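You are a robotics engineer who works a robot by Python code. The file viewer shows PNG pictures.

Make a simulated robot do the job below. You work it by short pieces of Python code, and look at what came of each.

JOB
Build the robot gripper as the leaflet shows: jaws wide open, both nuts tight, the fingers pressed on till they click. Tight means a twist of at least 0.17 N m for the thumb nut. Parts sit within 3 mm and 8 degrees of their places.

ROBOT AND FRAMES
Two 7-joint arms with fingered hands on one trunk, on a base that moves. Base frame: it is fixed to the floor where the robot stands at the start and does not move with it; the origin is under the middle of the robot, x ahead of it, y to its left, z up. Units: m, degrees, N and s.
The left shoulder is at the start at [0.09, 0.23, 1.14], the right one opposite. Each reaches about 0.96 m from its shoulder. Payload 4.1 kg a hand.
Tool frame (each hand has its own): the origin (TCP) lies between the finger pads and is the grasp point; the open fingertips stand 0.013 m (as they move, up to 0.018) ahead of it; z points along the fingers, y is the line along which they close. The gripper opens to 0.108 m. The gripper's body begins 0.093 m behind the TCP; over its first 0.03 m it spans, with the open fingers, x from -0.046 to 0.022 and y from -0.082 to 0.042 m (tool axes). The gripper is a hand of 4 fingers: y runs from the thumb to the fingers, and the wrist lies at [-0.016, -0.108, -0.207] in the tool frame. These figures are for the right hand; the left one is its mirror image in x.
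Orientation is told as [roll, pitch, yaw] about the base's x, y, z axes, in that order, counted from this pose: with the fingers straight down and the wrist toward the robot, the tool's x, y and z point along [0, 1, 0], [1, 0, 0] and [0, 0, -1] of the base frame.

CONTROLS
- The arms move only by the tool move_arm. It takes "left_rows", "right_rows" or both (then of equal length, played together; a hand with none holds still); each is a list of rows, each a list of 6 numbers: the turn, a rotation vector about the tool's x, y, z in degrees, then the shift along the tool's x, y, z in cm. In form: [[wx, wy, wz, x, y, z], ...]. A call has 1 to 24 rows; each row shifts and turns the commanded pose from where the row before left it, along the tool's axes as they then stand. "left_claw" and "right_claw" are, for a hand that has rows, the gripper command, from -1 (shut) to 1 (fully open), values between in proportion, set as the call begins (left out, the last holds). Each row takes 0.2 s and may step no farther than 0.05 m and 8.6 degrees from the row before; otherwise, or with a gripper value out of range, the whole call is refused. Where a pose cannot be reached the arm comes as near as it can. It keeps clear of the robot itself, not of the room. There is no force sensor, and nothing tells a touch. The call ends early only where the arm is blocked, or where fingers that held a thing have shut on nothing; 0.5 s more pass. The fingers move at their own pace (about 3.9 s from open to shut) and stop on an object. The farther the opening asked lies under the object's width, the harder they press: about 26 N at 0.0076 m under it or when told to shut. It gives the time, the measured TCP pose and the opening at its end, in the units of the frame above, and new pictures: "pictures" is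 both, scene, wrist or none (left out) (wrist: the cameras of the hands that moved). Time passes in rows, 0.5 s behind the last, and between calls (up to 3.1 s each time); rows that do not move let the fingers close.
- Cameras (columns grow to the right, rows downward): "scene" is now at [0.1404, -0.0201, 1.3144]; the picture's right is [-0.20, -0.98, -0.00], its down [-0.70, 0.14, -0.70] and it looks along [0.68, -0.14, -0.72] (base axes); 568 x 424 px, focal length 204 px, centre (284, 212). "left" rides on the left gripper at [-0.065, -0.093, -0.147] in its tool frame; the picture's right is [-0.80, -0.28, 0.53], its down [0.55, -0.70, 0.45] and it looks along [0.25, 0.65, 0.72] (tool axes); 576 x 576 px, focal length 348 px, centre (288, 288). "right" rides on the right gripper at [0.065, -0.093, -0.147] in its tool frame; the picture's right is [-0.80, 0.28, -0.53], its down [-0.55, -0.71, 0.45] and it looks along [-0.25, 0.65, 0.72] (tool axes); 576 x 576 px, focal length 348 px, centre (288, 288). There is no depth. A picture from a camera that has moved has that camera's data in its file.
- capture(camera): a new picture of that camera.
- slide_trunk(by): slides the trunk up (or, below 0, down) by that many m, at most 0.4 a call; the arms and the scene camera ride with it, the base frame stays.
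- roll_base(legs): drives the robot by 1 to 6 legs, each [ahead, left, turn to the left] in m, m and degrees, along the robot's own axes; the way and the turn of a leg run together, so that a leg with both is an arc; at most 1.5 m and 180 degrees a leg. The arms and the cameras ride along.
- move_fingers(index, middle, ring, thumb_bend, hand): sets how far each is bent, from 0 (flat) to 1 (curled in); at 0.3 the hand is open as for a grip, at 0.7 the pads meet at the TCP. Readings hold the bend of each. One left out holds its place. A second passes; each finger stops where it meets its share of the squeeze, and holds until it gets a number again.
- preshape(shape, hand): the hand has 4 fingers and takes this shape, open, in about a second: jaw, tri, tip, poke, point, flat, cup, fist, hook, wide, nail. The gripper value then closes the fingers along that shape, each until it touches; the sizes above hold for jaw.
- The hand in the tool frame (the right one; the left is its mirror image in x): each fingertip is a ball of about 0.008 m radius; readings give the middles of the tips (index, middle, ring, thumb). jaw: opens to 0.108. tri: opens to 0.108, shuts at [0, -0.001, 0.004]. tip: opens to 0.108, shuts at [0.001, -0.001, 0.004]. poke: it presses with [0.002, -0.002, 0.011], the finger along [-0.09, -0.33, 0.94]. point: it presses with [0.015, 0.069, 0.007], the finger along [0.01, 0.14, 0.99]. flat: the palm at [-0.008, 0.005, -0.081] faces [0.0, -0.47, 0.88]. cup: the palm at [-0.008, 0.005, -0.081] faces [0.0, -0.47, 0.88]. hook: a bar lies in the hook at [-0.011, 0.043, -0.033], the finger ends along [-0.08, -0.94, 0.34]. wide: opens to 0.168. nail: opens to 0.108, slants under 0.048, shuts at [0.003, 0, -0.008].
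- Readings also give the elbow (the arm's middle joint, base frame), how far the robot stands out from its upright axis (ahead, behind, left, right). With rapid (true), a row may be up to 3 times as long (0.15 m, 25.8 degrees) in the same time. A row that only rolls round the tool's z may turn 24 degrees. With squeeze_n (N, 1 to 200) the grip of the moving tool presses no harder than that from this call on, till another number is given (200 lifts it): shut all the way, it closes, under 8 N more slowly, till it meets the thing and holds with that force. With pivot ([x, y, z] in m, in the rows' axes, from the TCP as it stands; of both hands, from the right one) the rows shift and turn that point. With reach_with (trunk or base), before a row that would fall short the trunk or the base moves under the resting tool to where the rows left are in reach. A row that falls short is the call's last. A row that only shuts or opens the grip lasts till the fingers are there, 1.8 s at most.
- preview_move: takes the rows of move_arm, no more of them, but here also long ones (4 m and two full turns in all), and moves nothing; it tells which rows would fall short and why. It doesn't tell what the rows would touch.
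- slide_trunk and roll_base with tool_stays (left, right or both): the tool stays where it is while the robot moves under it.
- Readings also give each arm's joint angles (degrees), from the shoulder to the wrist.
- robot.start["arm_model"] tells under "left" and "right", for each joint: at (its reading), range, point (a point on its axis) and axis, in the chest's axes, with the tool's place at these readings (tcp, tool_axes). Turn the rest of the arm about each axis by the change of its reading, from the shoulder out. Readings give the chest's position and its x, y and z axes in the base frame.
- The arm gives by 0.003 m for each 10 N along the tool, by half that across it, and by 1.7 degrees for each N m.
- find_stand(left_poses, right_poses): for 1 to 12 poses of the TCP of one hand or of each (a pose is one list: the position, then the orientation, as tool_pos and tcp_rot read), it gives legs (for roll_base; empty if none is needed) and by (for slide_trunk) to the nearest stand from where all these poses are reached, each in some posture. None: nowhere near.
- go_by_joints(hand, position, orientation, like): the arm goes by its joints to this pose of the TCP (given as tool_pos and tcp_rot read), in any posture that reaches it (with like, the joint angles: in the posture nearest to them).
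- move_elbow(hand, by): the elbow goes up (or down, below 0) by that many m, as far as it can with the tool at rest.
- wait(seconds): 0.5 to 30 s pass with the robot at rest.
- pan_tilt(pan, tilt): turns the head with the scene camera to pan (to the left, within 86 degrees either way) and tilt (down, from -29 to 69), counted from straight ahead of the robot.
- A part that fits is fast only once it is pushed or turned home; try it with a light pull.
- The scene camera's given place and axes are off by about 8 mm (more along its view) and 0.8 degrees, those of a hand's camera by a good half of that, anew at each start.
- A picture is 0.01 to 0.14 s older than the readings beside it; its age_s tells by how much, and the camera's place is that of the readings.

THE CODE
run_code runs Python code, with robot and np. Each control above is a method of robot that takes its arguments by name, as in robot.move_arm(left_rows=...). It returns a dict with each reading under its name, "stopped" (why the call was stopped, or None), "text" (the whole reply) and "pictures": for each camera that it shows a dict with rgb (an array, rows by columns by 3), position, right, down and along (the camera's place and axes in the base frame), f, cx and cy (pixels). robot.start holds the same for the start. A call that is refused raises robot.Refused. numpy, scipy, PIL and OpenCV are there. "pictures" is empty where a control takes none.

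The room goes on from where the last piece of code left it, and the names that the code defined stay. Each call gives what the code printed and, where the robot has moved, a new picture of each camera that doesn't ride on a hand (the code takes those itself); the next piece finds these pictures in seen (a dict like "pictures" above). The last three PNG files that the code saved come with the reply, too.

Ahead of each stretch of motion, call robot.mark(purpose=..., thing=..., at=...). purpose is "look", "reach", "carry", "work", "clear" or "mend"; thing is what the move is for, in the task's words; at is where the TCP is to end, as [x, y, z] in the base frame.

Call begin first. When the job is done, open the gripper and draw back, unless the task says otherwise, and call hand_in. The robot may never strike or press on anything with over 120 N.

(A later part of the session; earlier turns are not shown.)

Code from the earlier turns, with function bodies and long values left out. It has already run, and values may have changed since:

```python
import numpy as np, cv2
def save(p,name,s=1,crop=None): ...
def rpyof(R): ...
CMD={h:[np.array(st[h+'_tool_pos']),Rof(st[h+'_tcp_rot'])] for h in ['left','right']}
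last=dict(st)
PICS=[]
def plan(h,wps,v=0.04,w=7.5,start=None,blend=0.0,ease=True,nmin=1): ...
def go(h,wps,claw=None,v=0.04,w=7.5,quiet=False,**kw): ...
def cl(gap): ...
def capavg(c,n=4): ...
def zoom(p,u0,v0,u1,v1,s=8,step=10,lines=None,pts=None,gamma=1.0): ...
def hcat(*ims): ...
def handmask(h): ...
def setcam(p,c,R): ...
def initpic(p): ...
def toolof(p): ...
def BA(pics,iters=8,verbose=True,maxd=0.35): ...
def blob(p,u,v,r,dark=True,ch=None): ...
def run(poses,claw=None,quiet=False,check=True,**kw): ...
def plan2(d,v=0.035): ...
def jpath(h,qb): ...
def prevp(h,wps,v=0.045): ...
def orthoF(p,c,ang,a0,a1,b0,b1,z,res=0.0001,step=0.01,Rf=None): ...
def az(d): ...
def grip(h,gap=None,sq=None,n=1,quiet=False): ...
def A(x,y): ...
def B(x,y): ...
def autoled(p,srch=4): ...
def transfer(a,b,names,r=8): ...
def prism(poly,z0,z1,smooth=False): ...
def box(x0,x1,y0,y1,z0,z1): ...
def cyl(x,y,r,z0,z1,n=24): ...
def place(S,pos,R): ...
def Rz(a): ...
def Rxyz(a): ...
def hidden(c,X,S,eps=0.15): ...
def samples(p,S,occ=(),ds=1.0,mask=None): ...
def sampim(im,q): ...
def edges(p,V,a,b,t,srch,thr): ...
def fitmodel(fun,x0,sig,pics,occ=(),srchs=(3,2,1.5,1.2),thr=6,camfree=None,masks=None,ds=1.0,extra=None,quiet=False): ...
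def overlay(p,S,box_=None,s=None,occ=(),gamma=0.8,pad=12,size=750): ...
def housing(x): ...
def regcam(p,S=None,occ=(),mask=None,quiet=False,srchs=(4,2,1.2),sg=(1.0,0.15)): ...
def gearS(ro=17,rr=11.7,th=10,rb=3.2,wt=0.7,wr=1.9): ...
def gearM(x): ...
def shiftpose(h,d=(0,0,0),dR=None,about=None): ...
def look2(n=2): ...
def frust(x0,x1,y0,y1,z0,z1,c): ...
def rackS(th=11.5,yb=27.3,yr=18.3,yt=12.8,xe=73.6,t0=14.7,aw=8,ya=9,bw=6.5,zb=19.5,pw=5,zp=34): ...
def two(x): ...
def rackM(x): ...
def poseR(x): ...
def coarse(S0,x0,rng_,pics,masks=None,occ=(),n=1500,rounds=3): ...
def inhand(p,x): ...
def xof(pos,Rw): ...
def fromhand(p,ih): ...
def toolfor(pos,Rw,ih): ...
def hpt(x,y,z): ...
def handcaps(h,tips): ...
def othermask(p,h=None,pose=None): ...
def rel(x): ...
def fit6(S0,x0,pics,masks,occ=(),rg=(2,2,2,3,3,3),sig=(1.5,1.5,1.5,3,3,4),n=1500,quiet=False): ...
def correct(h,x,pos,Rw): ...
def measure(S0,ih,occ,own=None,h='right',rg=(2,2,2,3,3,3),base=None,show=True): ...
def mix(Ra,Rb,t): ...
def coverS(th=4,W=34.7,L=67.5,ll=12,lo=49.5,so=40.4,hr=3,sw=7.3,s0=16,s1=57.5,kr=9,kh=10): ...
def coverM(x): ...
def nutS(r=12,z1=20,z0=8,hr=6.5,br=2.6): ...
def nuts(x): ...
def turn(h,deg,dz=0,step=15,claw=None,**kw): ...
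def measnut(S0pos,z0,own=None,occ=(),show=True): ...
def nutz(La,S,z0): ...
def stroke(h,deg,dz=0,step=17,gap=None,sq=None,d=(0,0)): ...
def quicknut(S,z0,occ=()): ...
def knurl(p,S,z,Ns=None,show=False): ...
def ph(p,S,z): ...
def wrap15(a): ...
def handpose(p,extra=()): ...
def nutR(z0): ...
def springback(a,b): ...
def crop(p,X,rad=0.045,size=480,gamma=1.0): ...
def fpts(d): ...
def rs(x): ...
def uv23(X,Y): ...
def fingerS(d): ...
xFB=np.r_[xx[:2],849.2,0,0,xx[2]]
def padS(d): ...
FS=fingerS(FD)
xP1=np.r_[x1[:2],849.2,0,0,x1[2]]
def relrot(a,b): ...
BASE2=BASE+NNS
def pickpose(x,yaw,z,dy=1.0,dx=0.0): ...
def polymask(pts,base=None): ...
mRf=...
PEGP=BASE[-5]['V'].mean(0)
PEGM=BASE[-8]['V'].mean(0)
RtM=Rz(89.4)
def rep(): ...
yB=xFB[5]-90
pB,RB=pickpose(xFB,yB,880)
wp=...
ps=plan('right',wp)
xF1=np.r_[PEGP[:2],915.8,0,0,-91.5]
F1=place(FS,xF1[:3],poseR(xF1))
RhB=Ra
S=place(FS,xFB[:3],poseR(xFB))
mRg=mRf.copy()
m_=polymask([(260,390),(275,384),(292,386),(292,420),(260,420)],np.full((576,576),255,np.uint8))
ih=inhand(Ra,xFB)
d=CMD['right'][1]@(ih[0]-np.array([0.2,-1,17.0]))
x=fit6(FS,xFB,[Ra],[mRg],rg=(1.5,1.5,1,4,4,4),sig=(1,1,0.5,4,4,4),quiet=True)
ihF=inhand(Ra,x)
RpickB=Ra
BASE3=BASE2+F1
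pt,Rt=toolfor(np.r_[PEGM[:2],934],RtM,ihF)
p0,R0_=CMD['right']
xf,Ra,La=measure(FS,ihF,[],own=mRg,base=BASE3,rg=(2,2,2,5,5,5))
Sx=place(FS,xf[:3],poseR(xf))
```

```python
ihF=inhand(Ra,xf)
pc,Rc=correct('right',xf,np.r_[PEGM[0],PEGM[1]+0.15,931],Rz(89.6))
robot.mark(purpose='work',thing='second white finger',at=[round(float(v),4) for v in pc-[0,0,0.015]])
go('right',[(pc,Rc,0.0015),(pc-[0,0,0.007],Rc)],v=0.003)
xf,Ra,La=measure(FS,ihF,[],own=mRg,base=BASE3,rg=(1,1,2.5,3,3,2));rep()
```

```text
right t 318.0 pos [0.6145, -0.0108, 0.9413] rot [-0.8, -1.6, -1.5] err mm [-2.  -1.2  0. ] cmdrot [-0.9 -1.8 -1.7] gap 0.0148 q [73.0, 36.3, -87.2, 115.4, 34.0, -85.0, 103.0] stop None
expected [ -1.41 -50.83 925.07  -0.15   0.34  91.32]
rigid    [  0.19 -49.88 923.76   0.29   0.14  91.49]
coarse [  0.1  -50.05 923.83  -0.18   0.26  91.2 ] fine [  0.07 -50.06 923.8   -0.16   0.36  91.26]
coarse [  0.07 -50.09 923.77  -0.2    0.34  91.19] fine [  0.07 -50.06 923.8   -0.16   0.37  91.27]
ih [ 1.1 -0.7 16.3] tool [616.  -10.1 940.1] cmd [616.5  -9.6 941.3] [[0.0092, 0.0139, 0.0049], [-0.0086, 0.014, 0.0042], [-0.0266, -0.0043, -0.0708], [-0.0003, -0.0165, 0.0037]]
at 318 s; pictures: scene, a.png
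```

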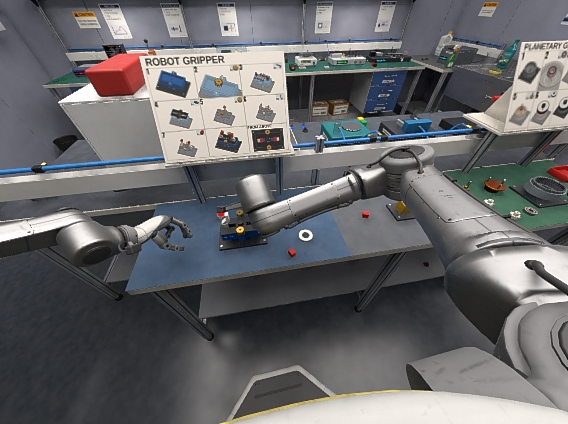

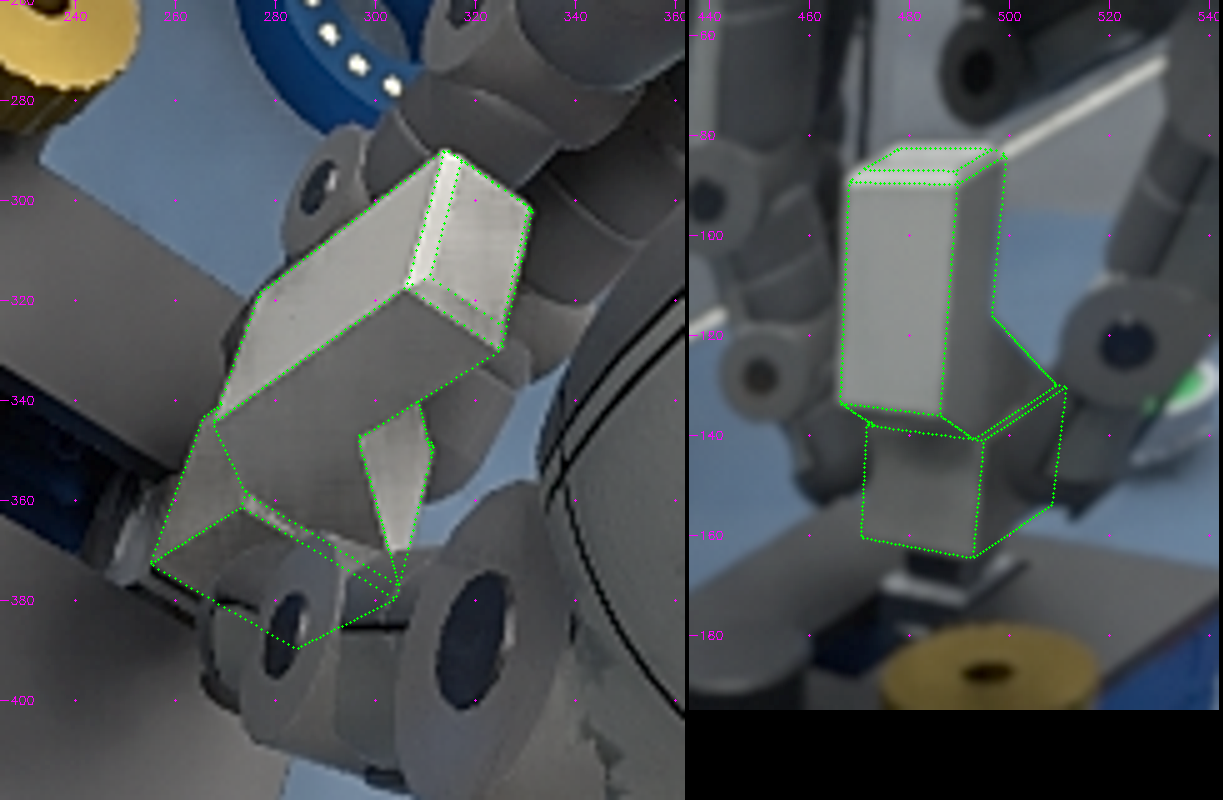

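```python
ihF=inhand(Ra,xf)
go('right',[shiftpose('right',(0,0,-15.2))],v=0.003,claw=-1,squeeze_n=26)
xf,Ra,La=measure(FS,ihF,[],own=mRg,base=BASE3,rg=(1,1,3,2,2,2));rep();Lq1=La;ihF=inhand(Ra,xf)
assert xf[2]<916.5
go('right',[shiftpose('right',(0,0,11))],v=0.003)
xf,Ra,La=measure(FS,ihF,[],own=mRg,base=BASE3,rg=(1,1,4,2,2,2));rep();Lq2=La
save(hcat(*[zoom(p,450,80,540,200,7) for p in (Lq1,Lq2)]),'b')
```

```text
right t 319.9 pos [0.6164, -0.0111, 0.9331] rot [-0.8, -1.9, -1.6] err mm [-0.1 -1.5  7. ] cmdrot [-0.9 -1.8 -1.7] gap 0.0136 q [71.9, 35.8, -87.7, 114.4, 32.5, -84.3, 103.1] stop None
expected [  0.08 -51.14 916.57  -0.53   0.25  91.01]
rigid    [  0.41 -50.25 914.41  -0.09   0.13  91.23]
coarse [  0.55 -49.53 915.9    0.21  -0.17  93.06] fine [  0.64 -49.42 915.9    0.32  -0.07  93.44]
coarse [  0.72 -49.47 915.8    0.31  -0.25  93.13] fine [  0.63 -49.42 915.9    0.32  -0.06  93.43]
ih [ 1.9 -0.4 14.8] tool [616.2 -10.4 930.7] cmd [616.5  -9.6 926.1] [[0.0104, 0.0126, 0.004], [-0.0111, 0.012, 0.0036], [-0.0266, -0.0043, -0.0708], [0.0, -0.0149, 0.0029]]
right t 321.4 pos [0.6142, -0.0123, 0.9353] rot [-0.7, -1.4, -1.9] err mm [-2.3 -2.7 -1.8] cmdrot [-0.9 -1.8 -1.7] gap 0.0114 q [72.1, 36.0, -87.3, 115.0, 33.2, -85.0, 103.0] stop None
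expected [ -1.53 -51.22 919.9   -0.1    0.52  92.95]
rigid    [ -0.56 -49.96 918.81  -0.11   0.39  93.07]
coarse [  0.21 -49.25 916.67  -0.32   1.32  92.86] fine [  0.62 -48.91 916.8   -0.16   0.91  94.25]
coarse [  0.75 -49.12 916.59  -0.27   1.01  94.21] fine [  0.65 -48.92 916.77  -0.16   0.91  94.27]
ih [ 3.   0.8 16.9] tool [615.1 -10.8 933.7] cmd [616.5  -9.6 937.1] [[0.0078, 0.0143, 0.0036], [-0.0096, 0.0069, 0.002], [-0.0266, -0.0043, -0.0708], [0.0005, -0.0145, 0.0016]]
at 321 s; pictures: scene, a.png, b.png
```

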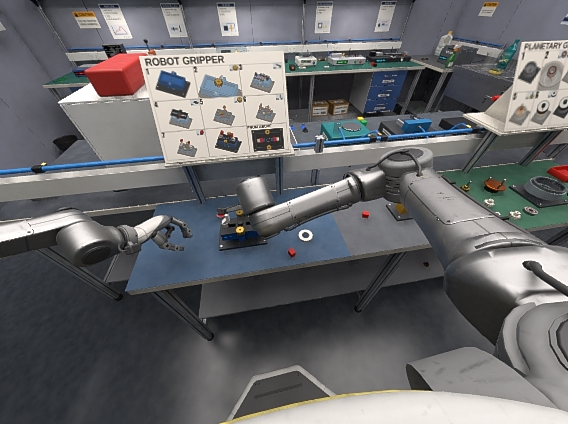

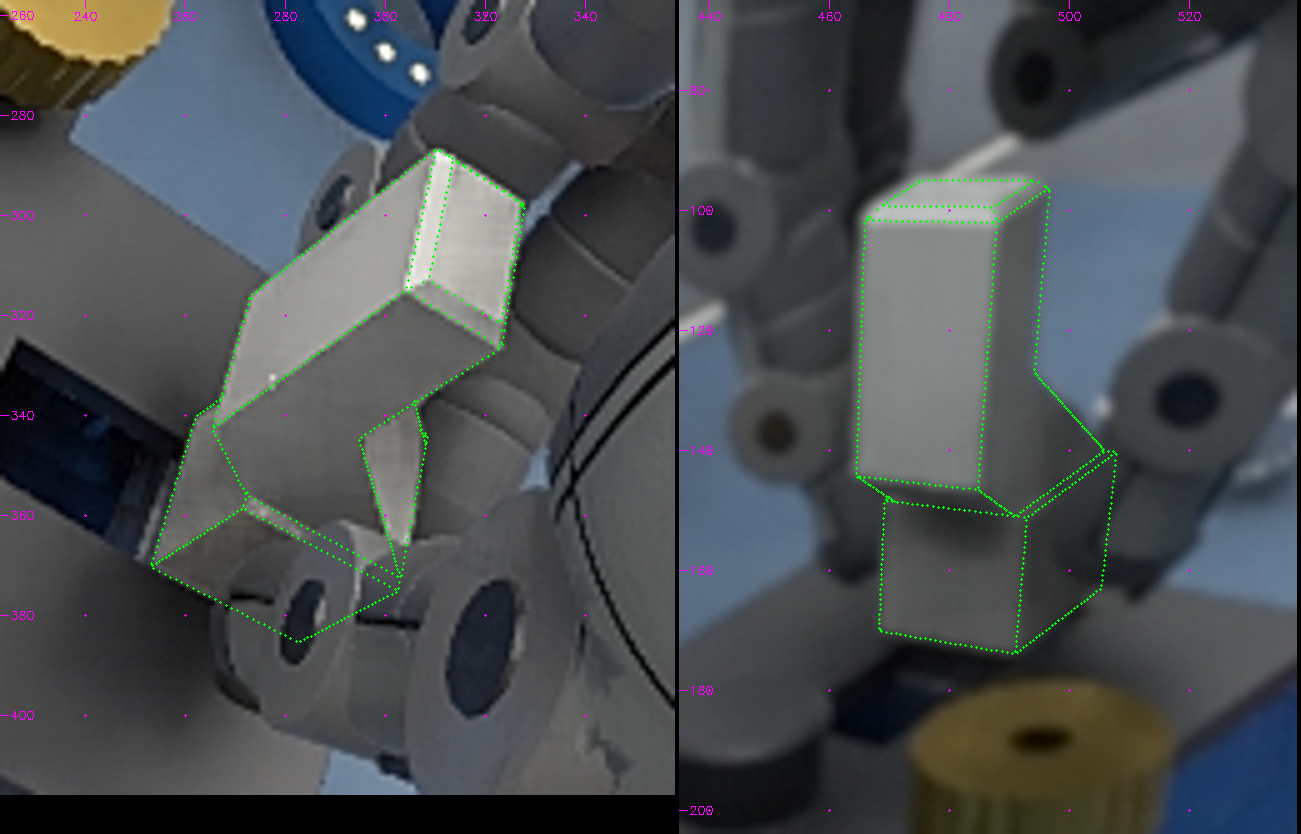

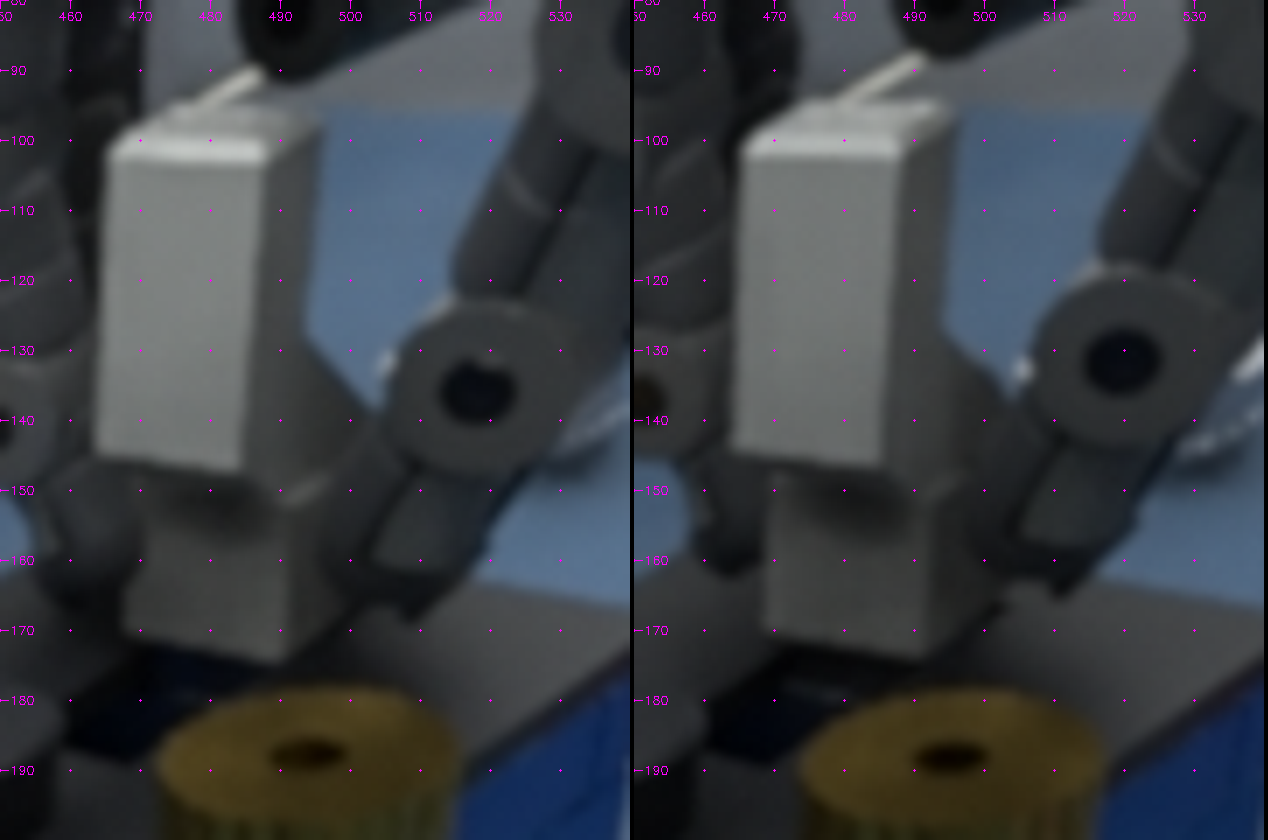

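```python
go('right',[shiftpose('right',(0,-1.2,-4),Rz(-1.5))],v=0.003)
robot.mark(purpose='clear',thing='second white finger',at=[0.616,-0.01,0.995])
grip('right',0.034)
Ra,La=look2(4);RrelB,LrelB=Ra,La
for p in (Ra,La): initpic(p)
xF2=np.r_[PEGM[:2],915.8,0,0,90];mo=othermask(La)&handmask('left')
def both(pics,masks,xF1,xF2,occ=()):
    Sa=place(FS,xF1[:3],poseR(xF1));Sb=place(FS,xF2[:3],poseR(xF2))
    for p,m in zip(pics,masks): regcam(p,S=BASE2,occ=Sa+Sb+list(occ),mask=m,quiet=True)
    xF2=fit6(FS,xF2,pics,masks,BASE2+Sa+list(occ),rg=(1.5,1.5,1,2,2,3));xF1=fit6(FS,xF1,pics,masks,BASE2+Sb+list(occ),rg=(1.5,1.5,1,2,2,3))
    return xF1,xF2
xF1,xF2=both([Ra,La],[mRg,mo],xF1,xF2)
FF=place(FS,xF1[:3],poseR(xF1))+place(FS,xF2[:3],poseR(xF2))
save(hcat(overlay(Ra,FF,occ=BASE2,size=1000,pad=30),overlay(La,FF,occ=BASE2,size=900)),'a')
```

```text
right t 322.3 pos [0.6146, -0.0119, 0.9344] rot [-1.0, -1.7, -3.4] err mm [-1.9 -1.1  1.3] cmdrot [-0.9 -1.8 -3.2] gap 0.0113 q [72.6, 35.6, -87.9, 114.7, 33.6, -85.6, 104.8] stop None
right t 323.7 pos [0.6157, -0.0131, 0.9338] rot [-1.1, -1.7, -3.3] err mm [-0.8 -2.3  0.7] cmdrot [-0.9 -1.8 -3.2] gap 0.036 q [72.7, 35.6, -88.0, 114.7, 33.5, -85.6, 104.7] stop None
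[[0.0086, 0.0245, 0.0038], [-0.0108, 0.0249, 0.0042], [-0.027, -0.0079, -0.0608], [-0.0025, -0.0257, 0.0033]] [0.58, 0.57, 0.96, 0.56]
coarse [  1.16 -48.46 915.31  -0.39   0.57  93.24] fine [  0.65 -47.74 916.33  -0.17  -0.18  92.89]
coarse [ -0.06  49.32 916.5    0.01  -0.53 -90.45] fine [  0.04  49.3  916.08  -0.07  -0.17 -90.6 ]
at 324 s; pictures: scene, a.png
```

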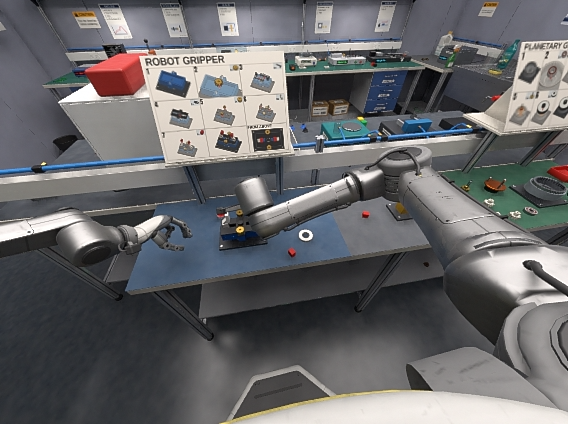

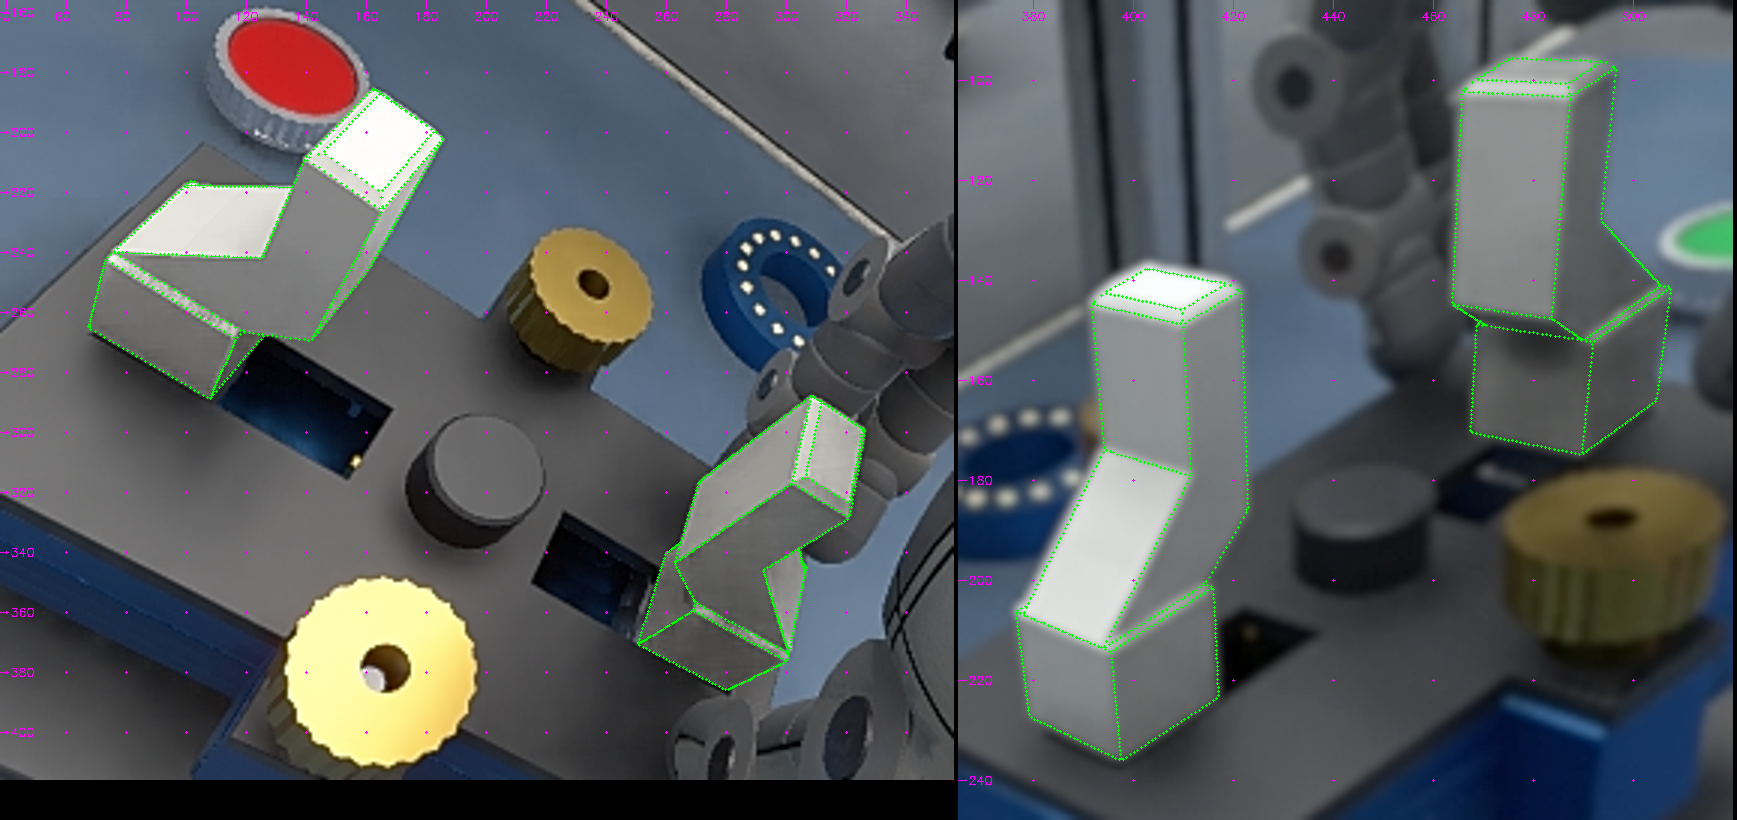

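```python
PD=[8.15,11.12,20.4];PS=padS(PD)
p1=[PICS[i] for i in [125,126,73,59,23,91]]+[RhB,RpickB]
x1=fitmodel(lambda x:place(padS(x[3:]),[x[0],x[1],849.2],Rz(x[2])),np.r_[xP1[[0,1,5]],PD],[2,2,3,1,1,2],p1,camfree=[(0.4,0.06)]*8,srchs=(3,2,1.5,1.2));xP1=np.r_[x1[:2],849.2,0,0,x1[2]]
y1=xP1[5];pP,RP=pickpose(xP1,y1,882)
p0,R0_=CMD['right']
wp=[(np.r_[p0[:2],0.995],R0_,0.025),(np.r_[p0[0]-0.025,p0[1]-0.025,1.003],[0,0,22]),(np.r_[pP[0]+0.012,pP[1]+0.012,0.92],[0,0,y1-8]),(np.r_[pP[:2],0.898],RP),(pP,RP,0.015)]
ps=plan('right',wp);print(len(ps))
robot.mark(purpose='reach',thing='first red pad',at=[round(float(v),4) for v in pickpose(xP1,y1,866)[0]])
run({'right':ps},{'right':None})
print(last['right_elbow'],last['right_fingertips'])
Ra=capavg('right',3);initpic(Ra);LF2=capavg('left',6)
save(hcat(cv2.resize(Ra['rgb'],(800,800)),overlay(Ra,place(PS,xP1[:3],poseR(xP1)),size=800,pad=50)),'a')
```

```text
fit n [165, 162, 164, 161, 160, 162, 161, 164] med 0.13 x [ 502.85 -116.76  113.44    8.13   11.1    20.4 ] sd [0.21 0.28 0.22 0.04 0.04 0.08]
  cam 125 [ 0.03 -0.19  0.21] [ 0.01  0.03 -0.02]
  cam 126 [ 0.03 -0.15  0.22] [ 0.01  0.03 -0.02]
  cam 73 [ 0.12 -0.2   0.14] [ 0.03  0.01 -0.02]
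  cam 59 [-0.08  0.   -0.06] [-0.   -0.01 -0.01]
  cam 23 [ 0.01 -0.01 -0.03] [-0.01 -0.   -0.  ]
  cam 91 [ 0.13 -0.2   0.19] [ 0.03  0.02 -0.02]
  cam 158 [0.14 0.24 0.35] [0.04 0.   0.02]
  cam 160 [-0.38  0.54  0.26] [ 0.05 -0.05 -0.  ]
21
right t 328.9 pos [0.5026, -0.1181, 0.882] rot [0.3, 0.0, 113.3] err mm [ 0.1 -2.3  0. ] cmdrot [  0.    0.  113.4] gap 0.0358 q [76.5, 56.7, -92.9, 114.2, 114.3, -42.2, -59.3] stop None
[0.3973, -0.4678, 1.2555] [[0.0086, 0.0245, 0.0038], [-0.0108, 0.0249, 0.0042], [-0.0274, -0.0081, -0.0598], [-0.0016, -0.0247, 0.0024]]
at 329 s; pictures: scene, a.png
```

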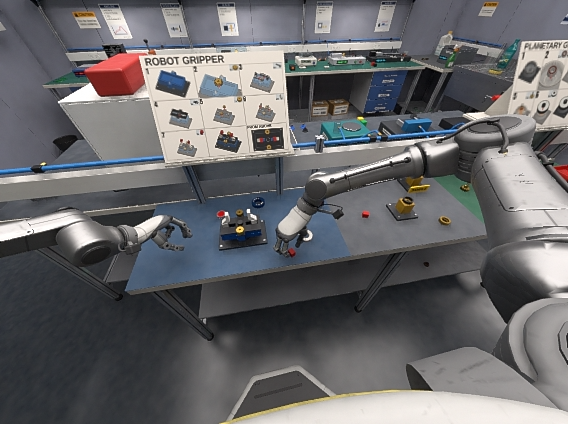

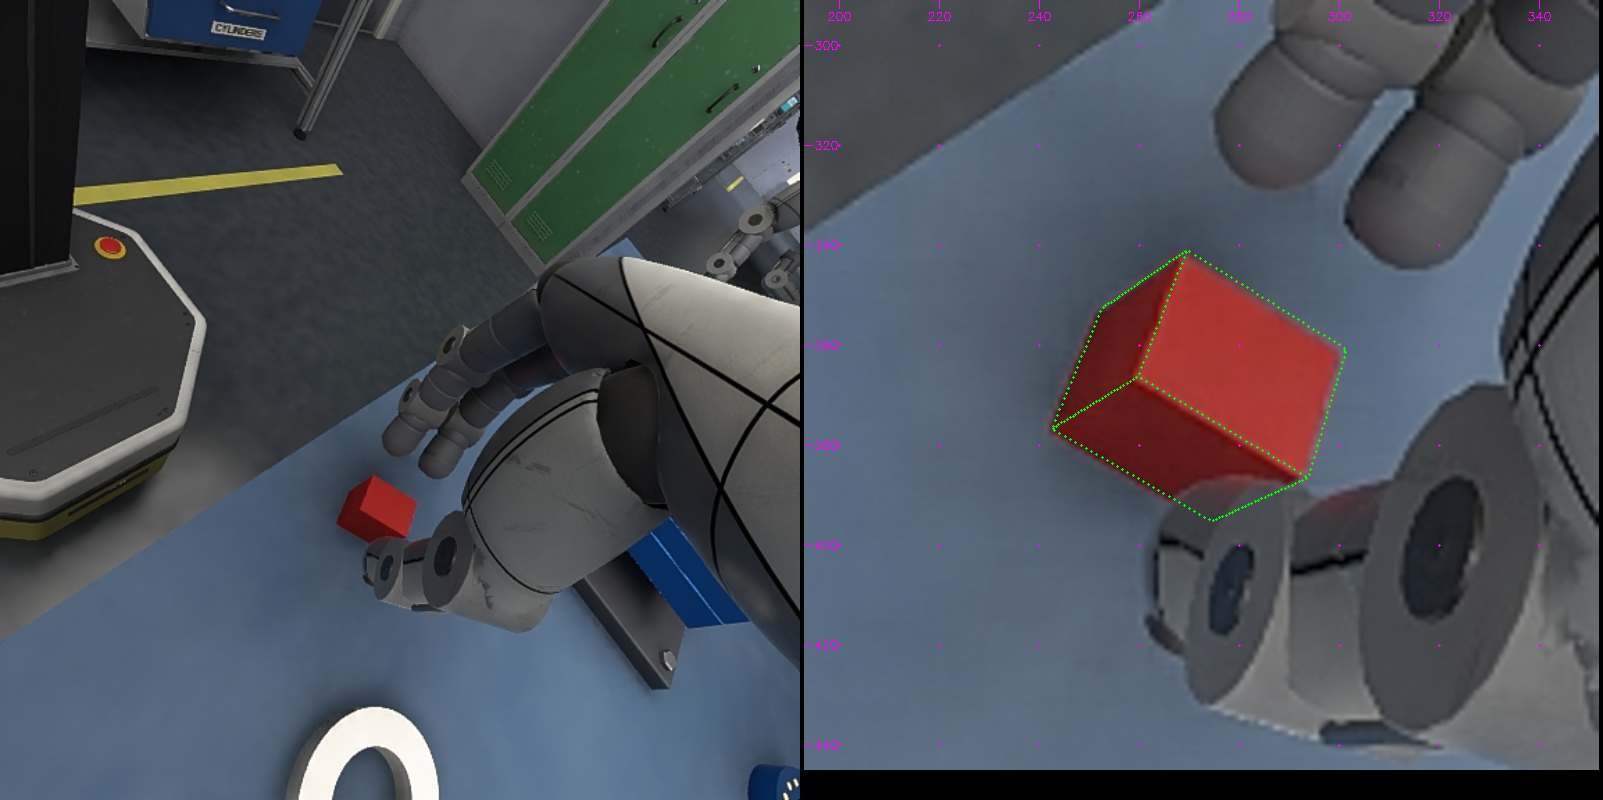

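```python
S=place(PS,xP1[:3],poseR(xP1));print(inhand(Ra,xP1)[0])
regcam(Ra,S=S,mask=m_,sg=(0.7,0.1),srchs=(2,1.5,1.2));ih=inhand(Ra,xP1);print(ih[0])
d=CMD['right'][1]@(ih[0]-np.array([-0.2,-1,17.3]));print(d)
assert np.abs(d[:2]).max()<2.5 and -17.5<d[2]<-13
go('right',[shiftpose('right',d)],v=0.007,claw=cl(0.028))
grip('right',sq=14)
Ra=capavg('right',4);initpic(Ra)
x=fit6(PS,xP1,[Ra],[mRg],rg=(1.5,1.5,1,4,4,4),sig=(1,1,0.5,4,4,4),quiet=True);print(x.round(2));ihP=inhand(Ra,x);print(ihP)
save(hcat(cv2.resize(Ra['rgb'],(800,800)),overlay(Ra,place(PS,x[:3],poseR(x)),size=900,pad=50)),'a')
regcam(LF2,S=BASE2,occ=FF,mask=handmask('left'));save(overlay(LF2,FF,occ=BASE2,size=900),'b')
```

```text
[-0.7359  0.947  33.2168]
fit n [125] med 0.13 x [0.] sd [0.]
  cam 171 [0.01 0.16 0.5 ] [ 0.02  0.03 -0.01]
[-0.6136  0.7025 33.7884]
[ -0.2977   1.7265 -16.4884]
right t 330.2 pos [0.5013, -0.1151, 0.8655] rot [0.3, 0.0, 113.3] err mm [-0.9 -1.  -0. ] cmdrot [  0.    0.  113.4] gap 0.0271 q [75.0, 55.5, -93.3, 113.1, 112.9, -41.3, -59.5] stop None
right t 331.7 pos [0.5013, -0.1149, 0.8655] rot [0.3, 0.0, 113.3] err mm [-0.9 -0.8 -0. ] cmdrot [  0.    0.  113.4] gap 0.0127 q [75.0, 55.5, -93.3, 113.1, 112.9, -41.3, -59.5] stop None
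[[0.008, 0.0115, 0.0033], [-0.0098, 0.013, 0.0041], [-0.0274, -0.0071, -0.0648], [0.0, -0.015, 0.003]] [0.67, 0.67, 0.98, 0.64]
[ 501.81 -114.78  848.85   -0.91   -1.15  115.03]
(array([-1.0155, -0.4318, 17.5014]), array([[ 0.0295,  0.9994,  0.0158],
       [ 0.9993, -0.0298,  0.0227],
       [ 0.0232,  0.0151, -0.9996]]))
fit n [1664] med 0.27 x [0.] sd [0.]
  cam 172 [-0.6   0.06  0.23] [-0.13 -0.07  0.07]
at 332 s; pictures: scene, a.png, b.png
```

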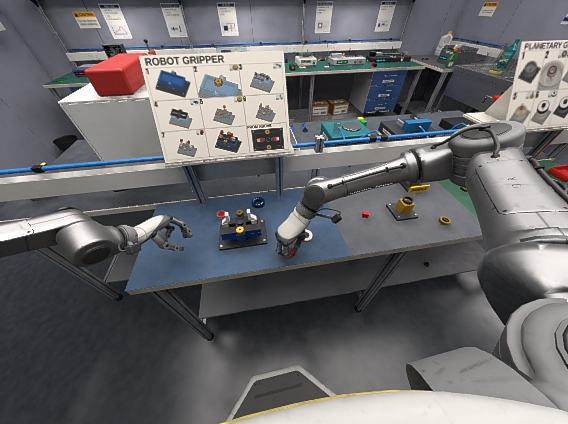

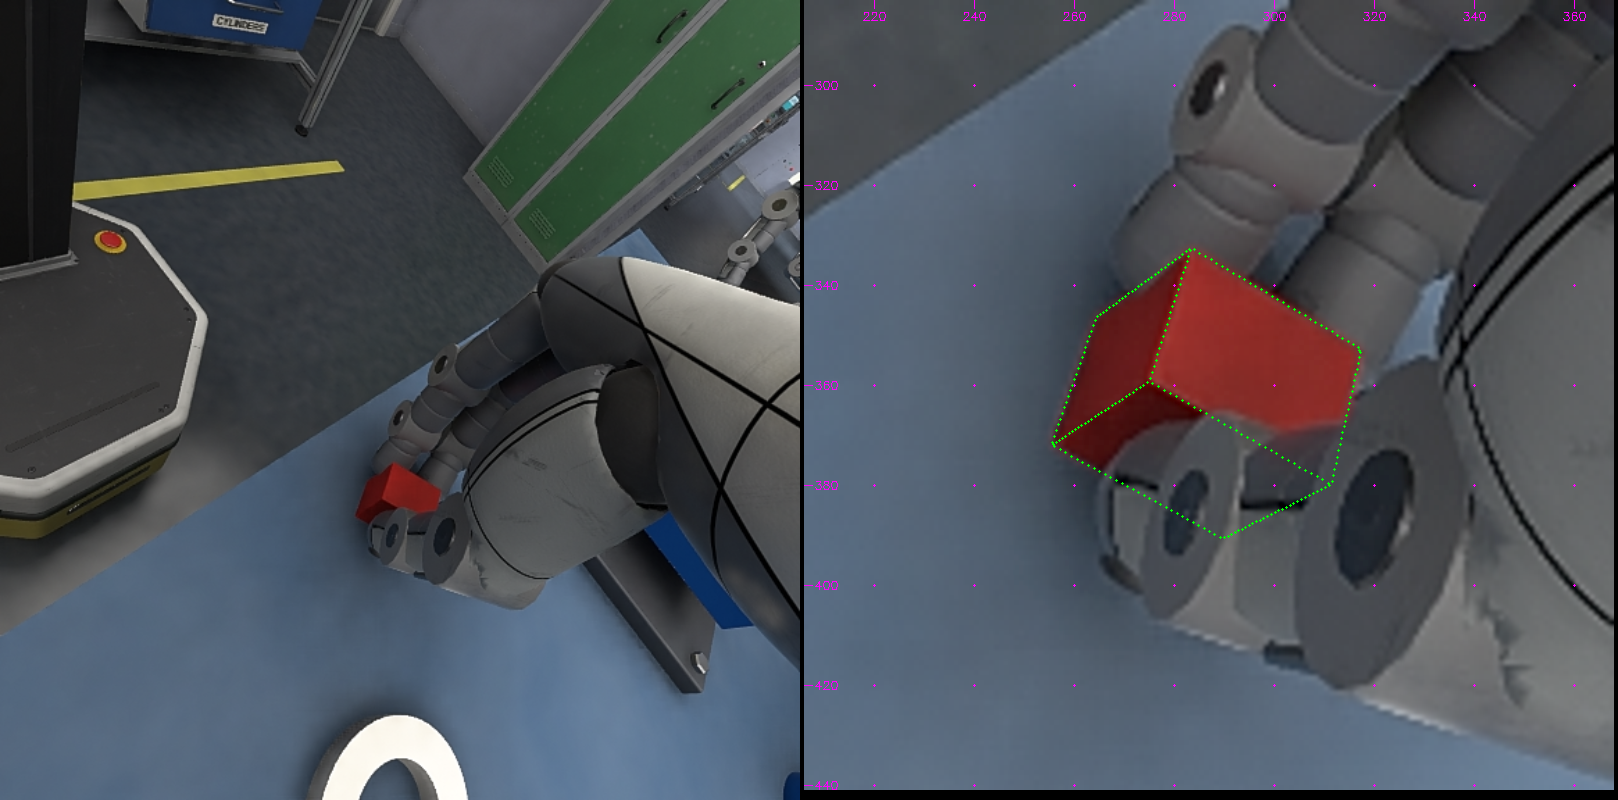

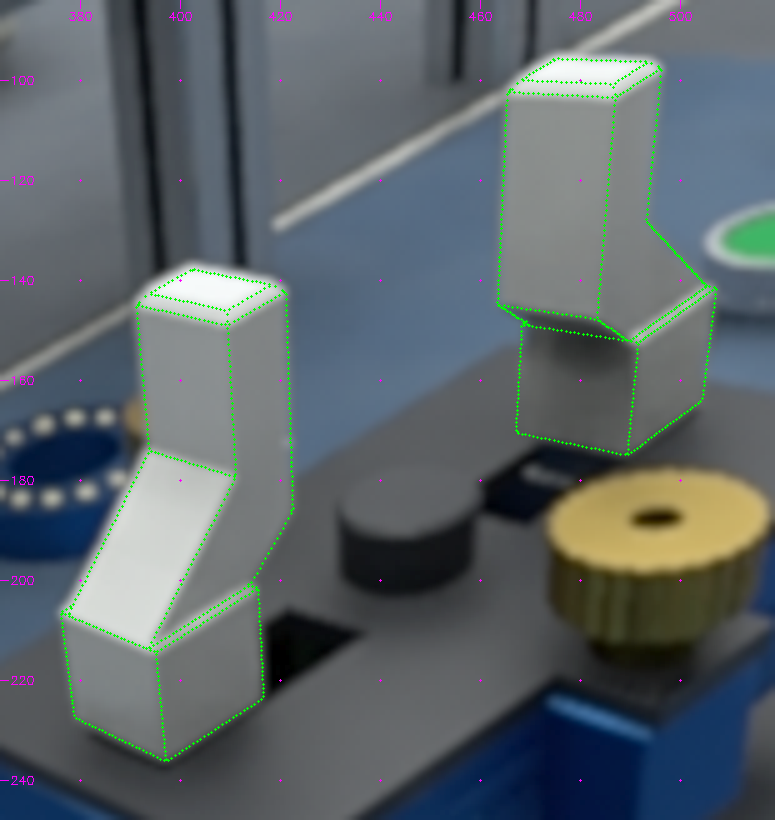

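```python
def tipof(x): return x[:3]+poseR(x)@np.array([13,0,57.5])
T1=tipof(xF1);Rp1=Rz(xF1[5]+180);print(T1)
BASE4=BASE2+FF
pt,Rt=toolfor(T1+[0,0,5],Rp1,ihP);print(pt,rpyof(Rt))
p0,R0_=CMD['right']
robot.mark(purpose='carry',thing='first red pad',at=[round(float(v),4) for v in pt-[0,0,0.022]])
go('right',[(p0+[0,0,0.022],R0_,0.012),(np.r_[0.535,-0.05,0.98],[0,0,102]),(np.r_[0.58,0.025,1.012],[0,0,92]),(np.r_[pt[0]-0.004,pt[1]-0.006,1.01],Rt),(pt,Rt,0.012)])
xf,Ra,La=measure(PS,ihP,[],own=mRg,base=BASE4,rg=(2,2,2,5,5,5));rep();print(last['right_elbow'],rel(np.r_[T1,0,0,xF1[5]+180]))
Sx=place(PS,xf[:3],poseR(xf))
save(hcat(overlay(Ra,BASE4,box_=[100,290,340,560],occ=Sx,size=1100),overlay(La,BASE4,box_=[360,90,460,190],occ=Sx,size=900)),'b')
```

```text
[618.296   77.2502 973.59  ]
[0.6176 0.0773 0.9961] [ 0.9036 -1.302  85.8223]
right t 334.4 pos [0.6176, 0.077, 0.9979] rot [1.3, -1.2, 85.8] err mm [ 0.  -0.3  1.8] cmdrot [ 0.9 -1.3 85.8] gap 0.0118 q [94.8, 36.3, -94.5, 97.2, 109.7, -32.6, -16.5] stop None
expected [ -0.38  35.88 980.25  -0.13   0.36  89.43]
rigid    [  0.    35.77 979.11  -0.16   0.26  89.54]
coarse [ -0.37  35.27 980.02   0.07   0.2   88.8 ] fine [ -0.57  35.28 979.96   0.     0.76  89.35]
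coarse [ -0.4   35.26 980.17   0.23   0.13  88.94] fine [ -0.57  35.3  979.96   0.09   0.74  89.32]
ih [-0.4 -0.9 16.6] tool [617.9  76.8 996.6] cmd [617.6  77.3 996.1] [[0.008, 0.0115, 0.0033], [-0.0098, 0.013, 0.0041], [-0.0277, -0.0041, -0.0705], [0.0, -0.015, 0.003]]
[0.4638, -0.3157, 1.3259] [ -0.27  36.36 973.59   0.     0.    89.4 ]
at 334 s; pictures: scene, a.png, b.png
```

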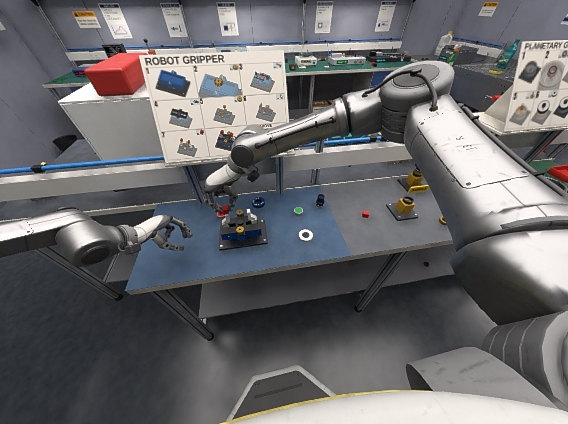

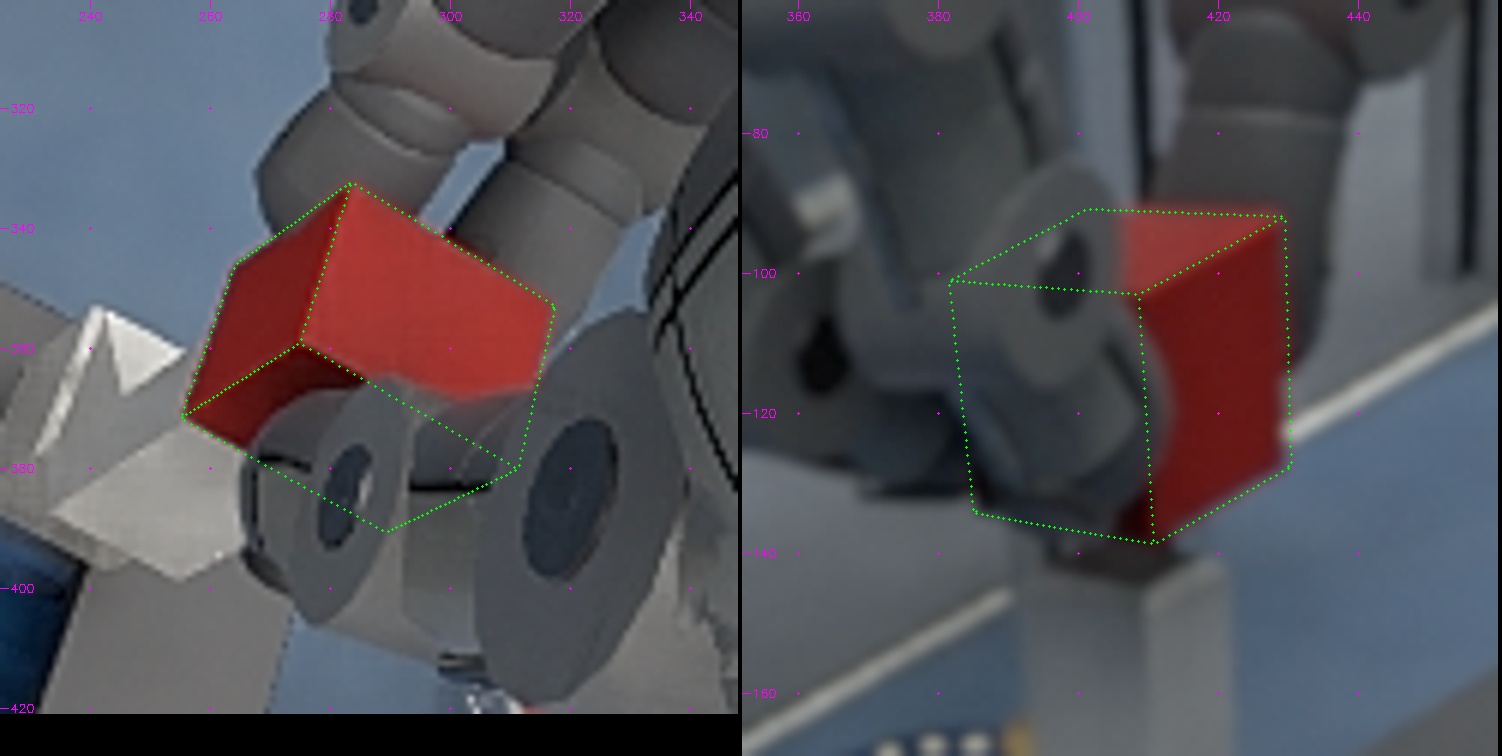

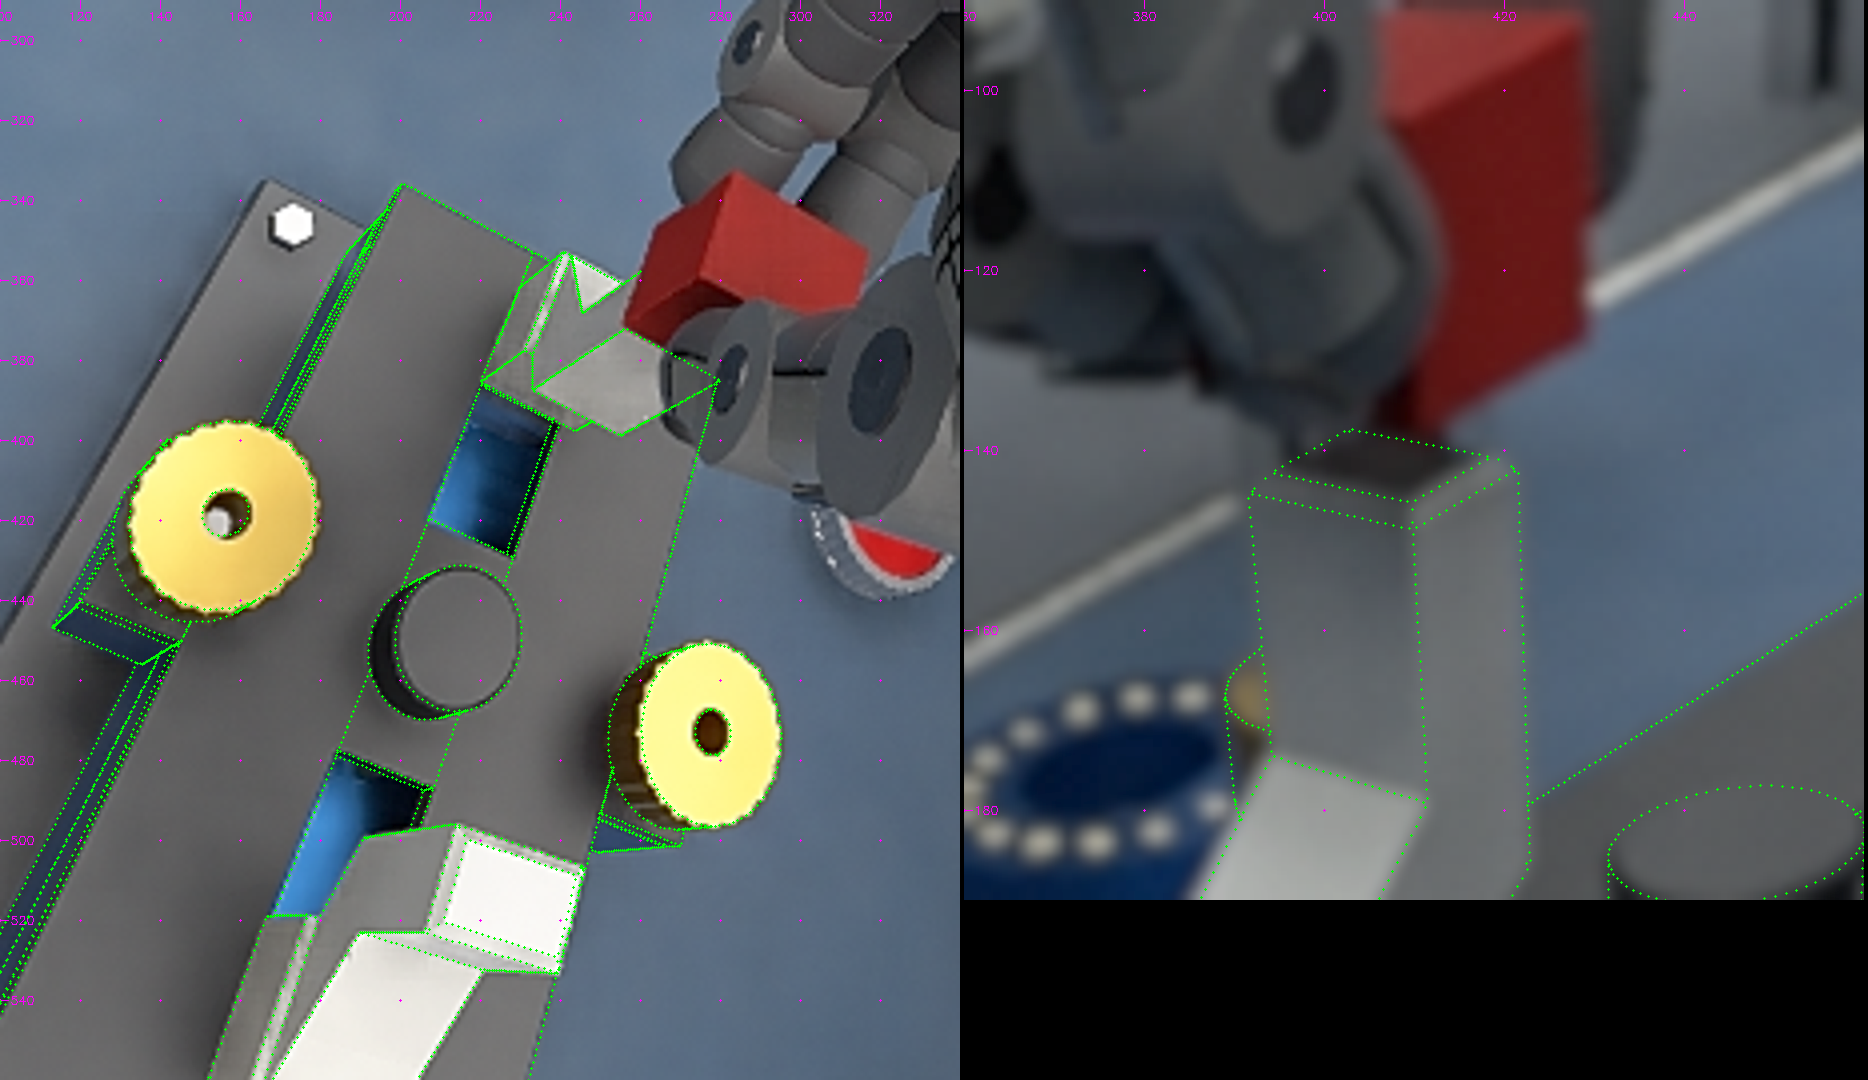

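```python
ihP=inhand(Ra,xf)
go('right',[correct('right',xf,T1+[0.1,0.2,0.8],Rp1)],v=0.003)
xf,Ra,La=measure(PS,ihP,[],own=mRg,base=BASE4,rg=(1,1,1,2,2,2));rep()
```

```text
right t 335.4 pos [0.6166, 0.0776, 0.9917] rot [0.5, -1.2, 85.8] err mm [-1.2 -1.   1.2] cmdrot [ 0.2 -1.3 85.9] gap 0.0124 q [94.7, 36.2, -95.5, 97.7, 108.0, -31.1, -15.4] stop None
expected [ -1.32  36.12 975.51   0.12   0.03  89.22]
rigid    [ -0.95  36.48 974.52   0.05  -0.15  89.31]
coarse [ -0.59  36.43 974.2   -0.99  -0.51  88.89] fine [ -0.82  36.49 974.27  -0.42  -0.09  89.35]
coarse [ -0.7   36.56 974.27  -0.08  -0.32  89.14] fine [ -0.81  36.52 974.29  -0.21  -0.16  89.32]
ih [-0.6 -0.9 16.9] tool [617.3  78.  991.2] cmd [617.8  78.6 990.5] [[0.008, 0.0115, 0.0033], [-0.0098, 0.013, 0.0041], [-0.0277, -0.0041, -0.0705], [0.0, -0.015, 0.003]]
at 335 s; pictures: scene, a.png
```

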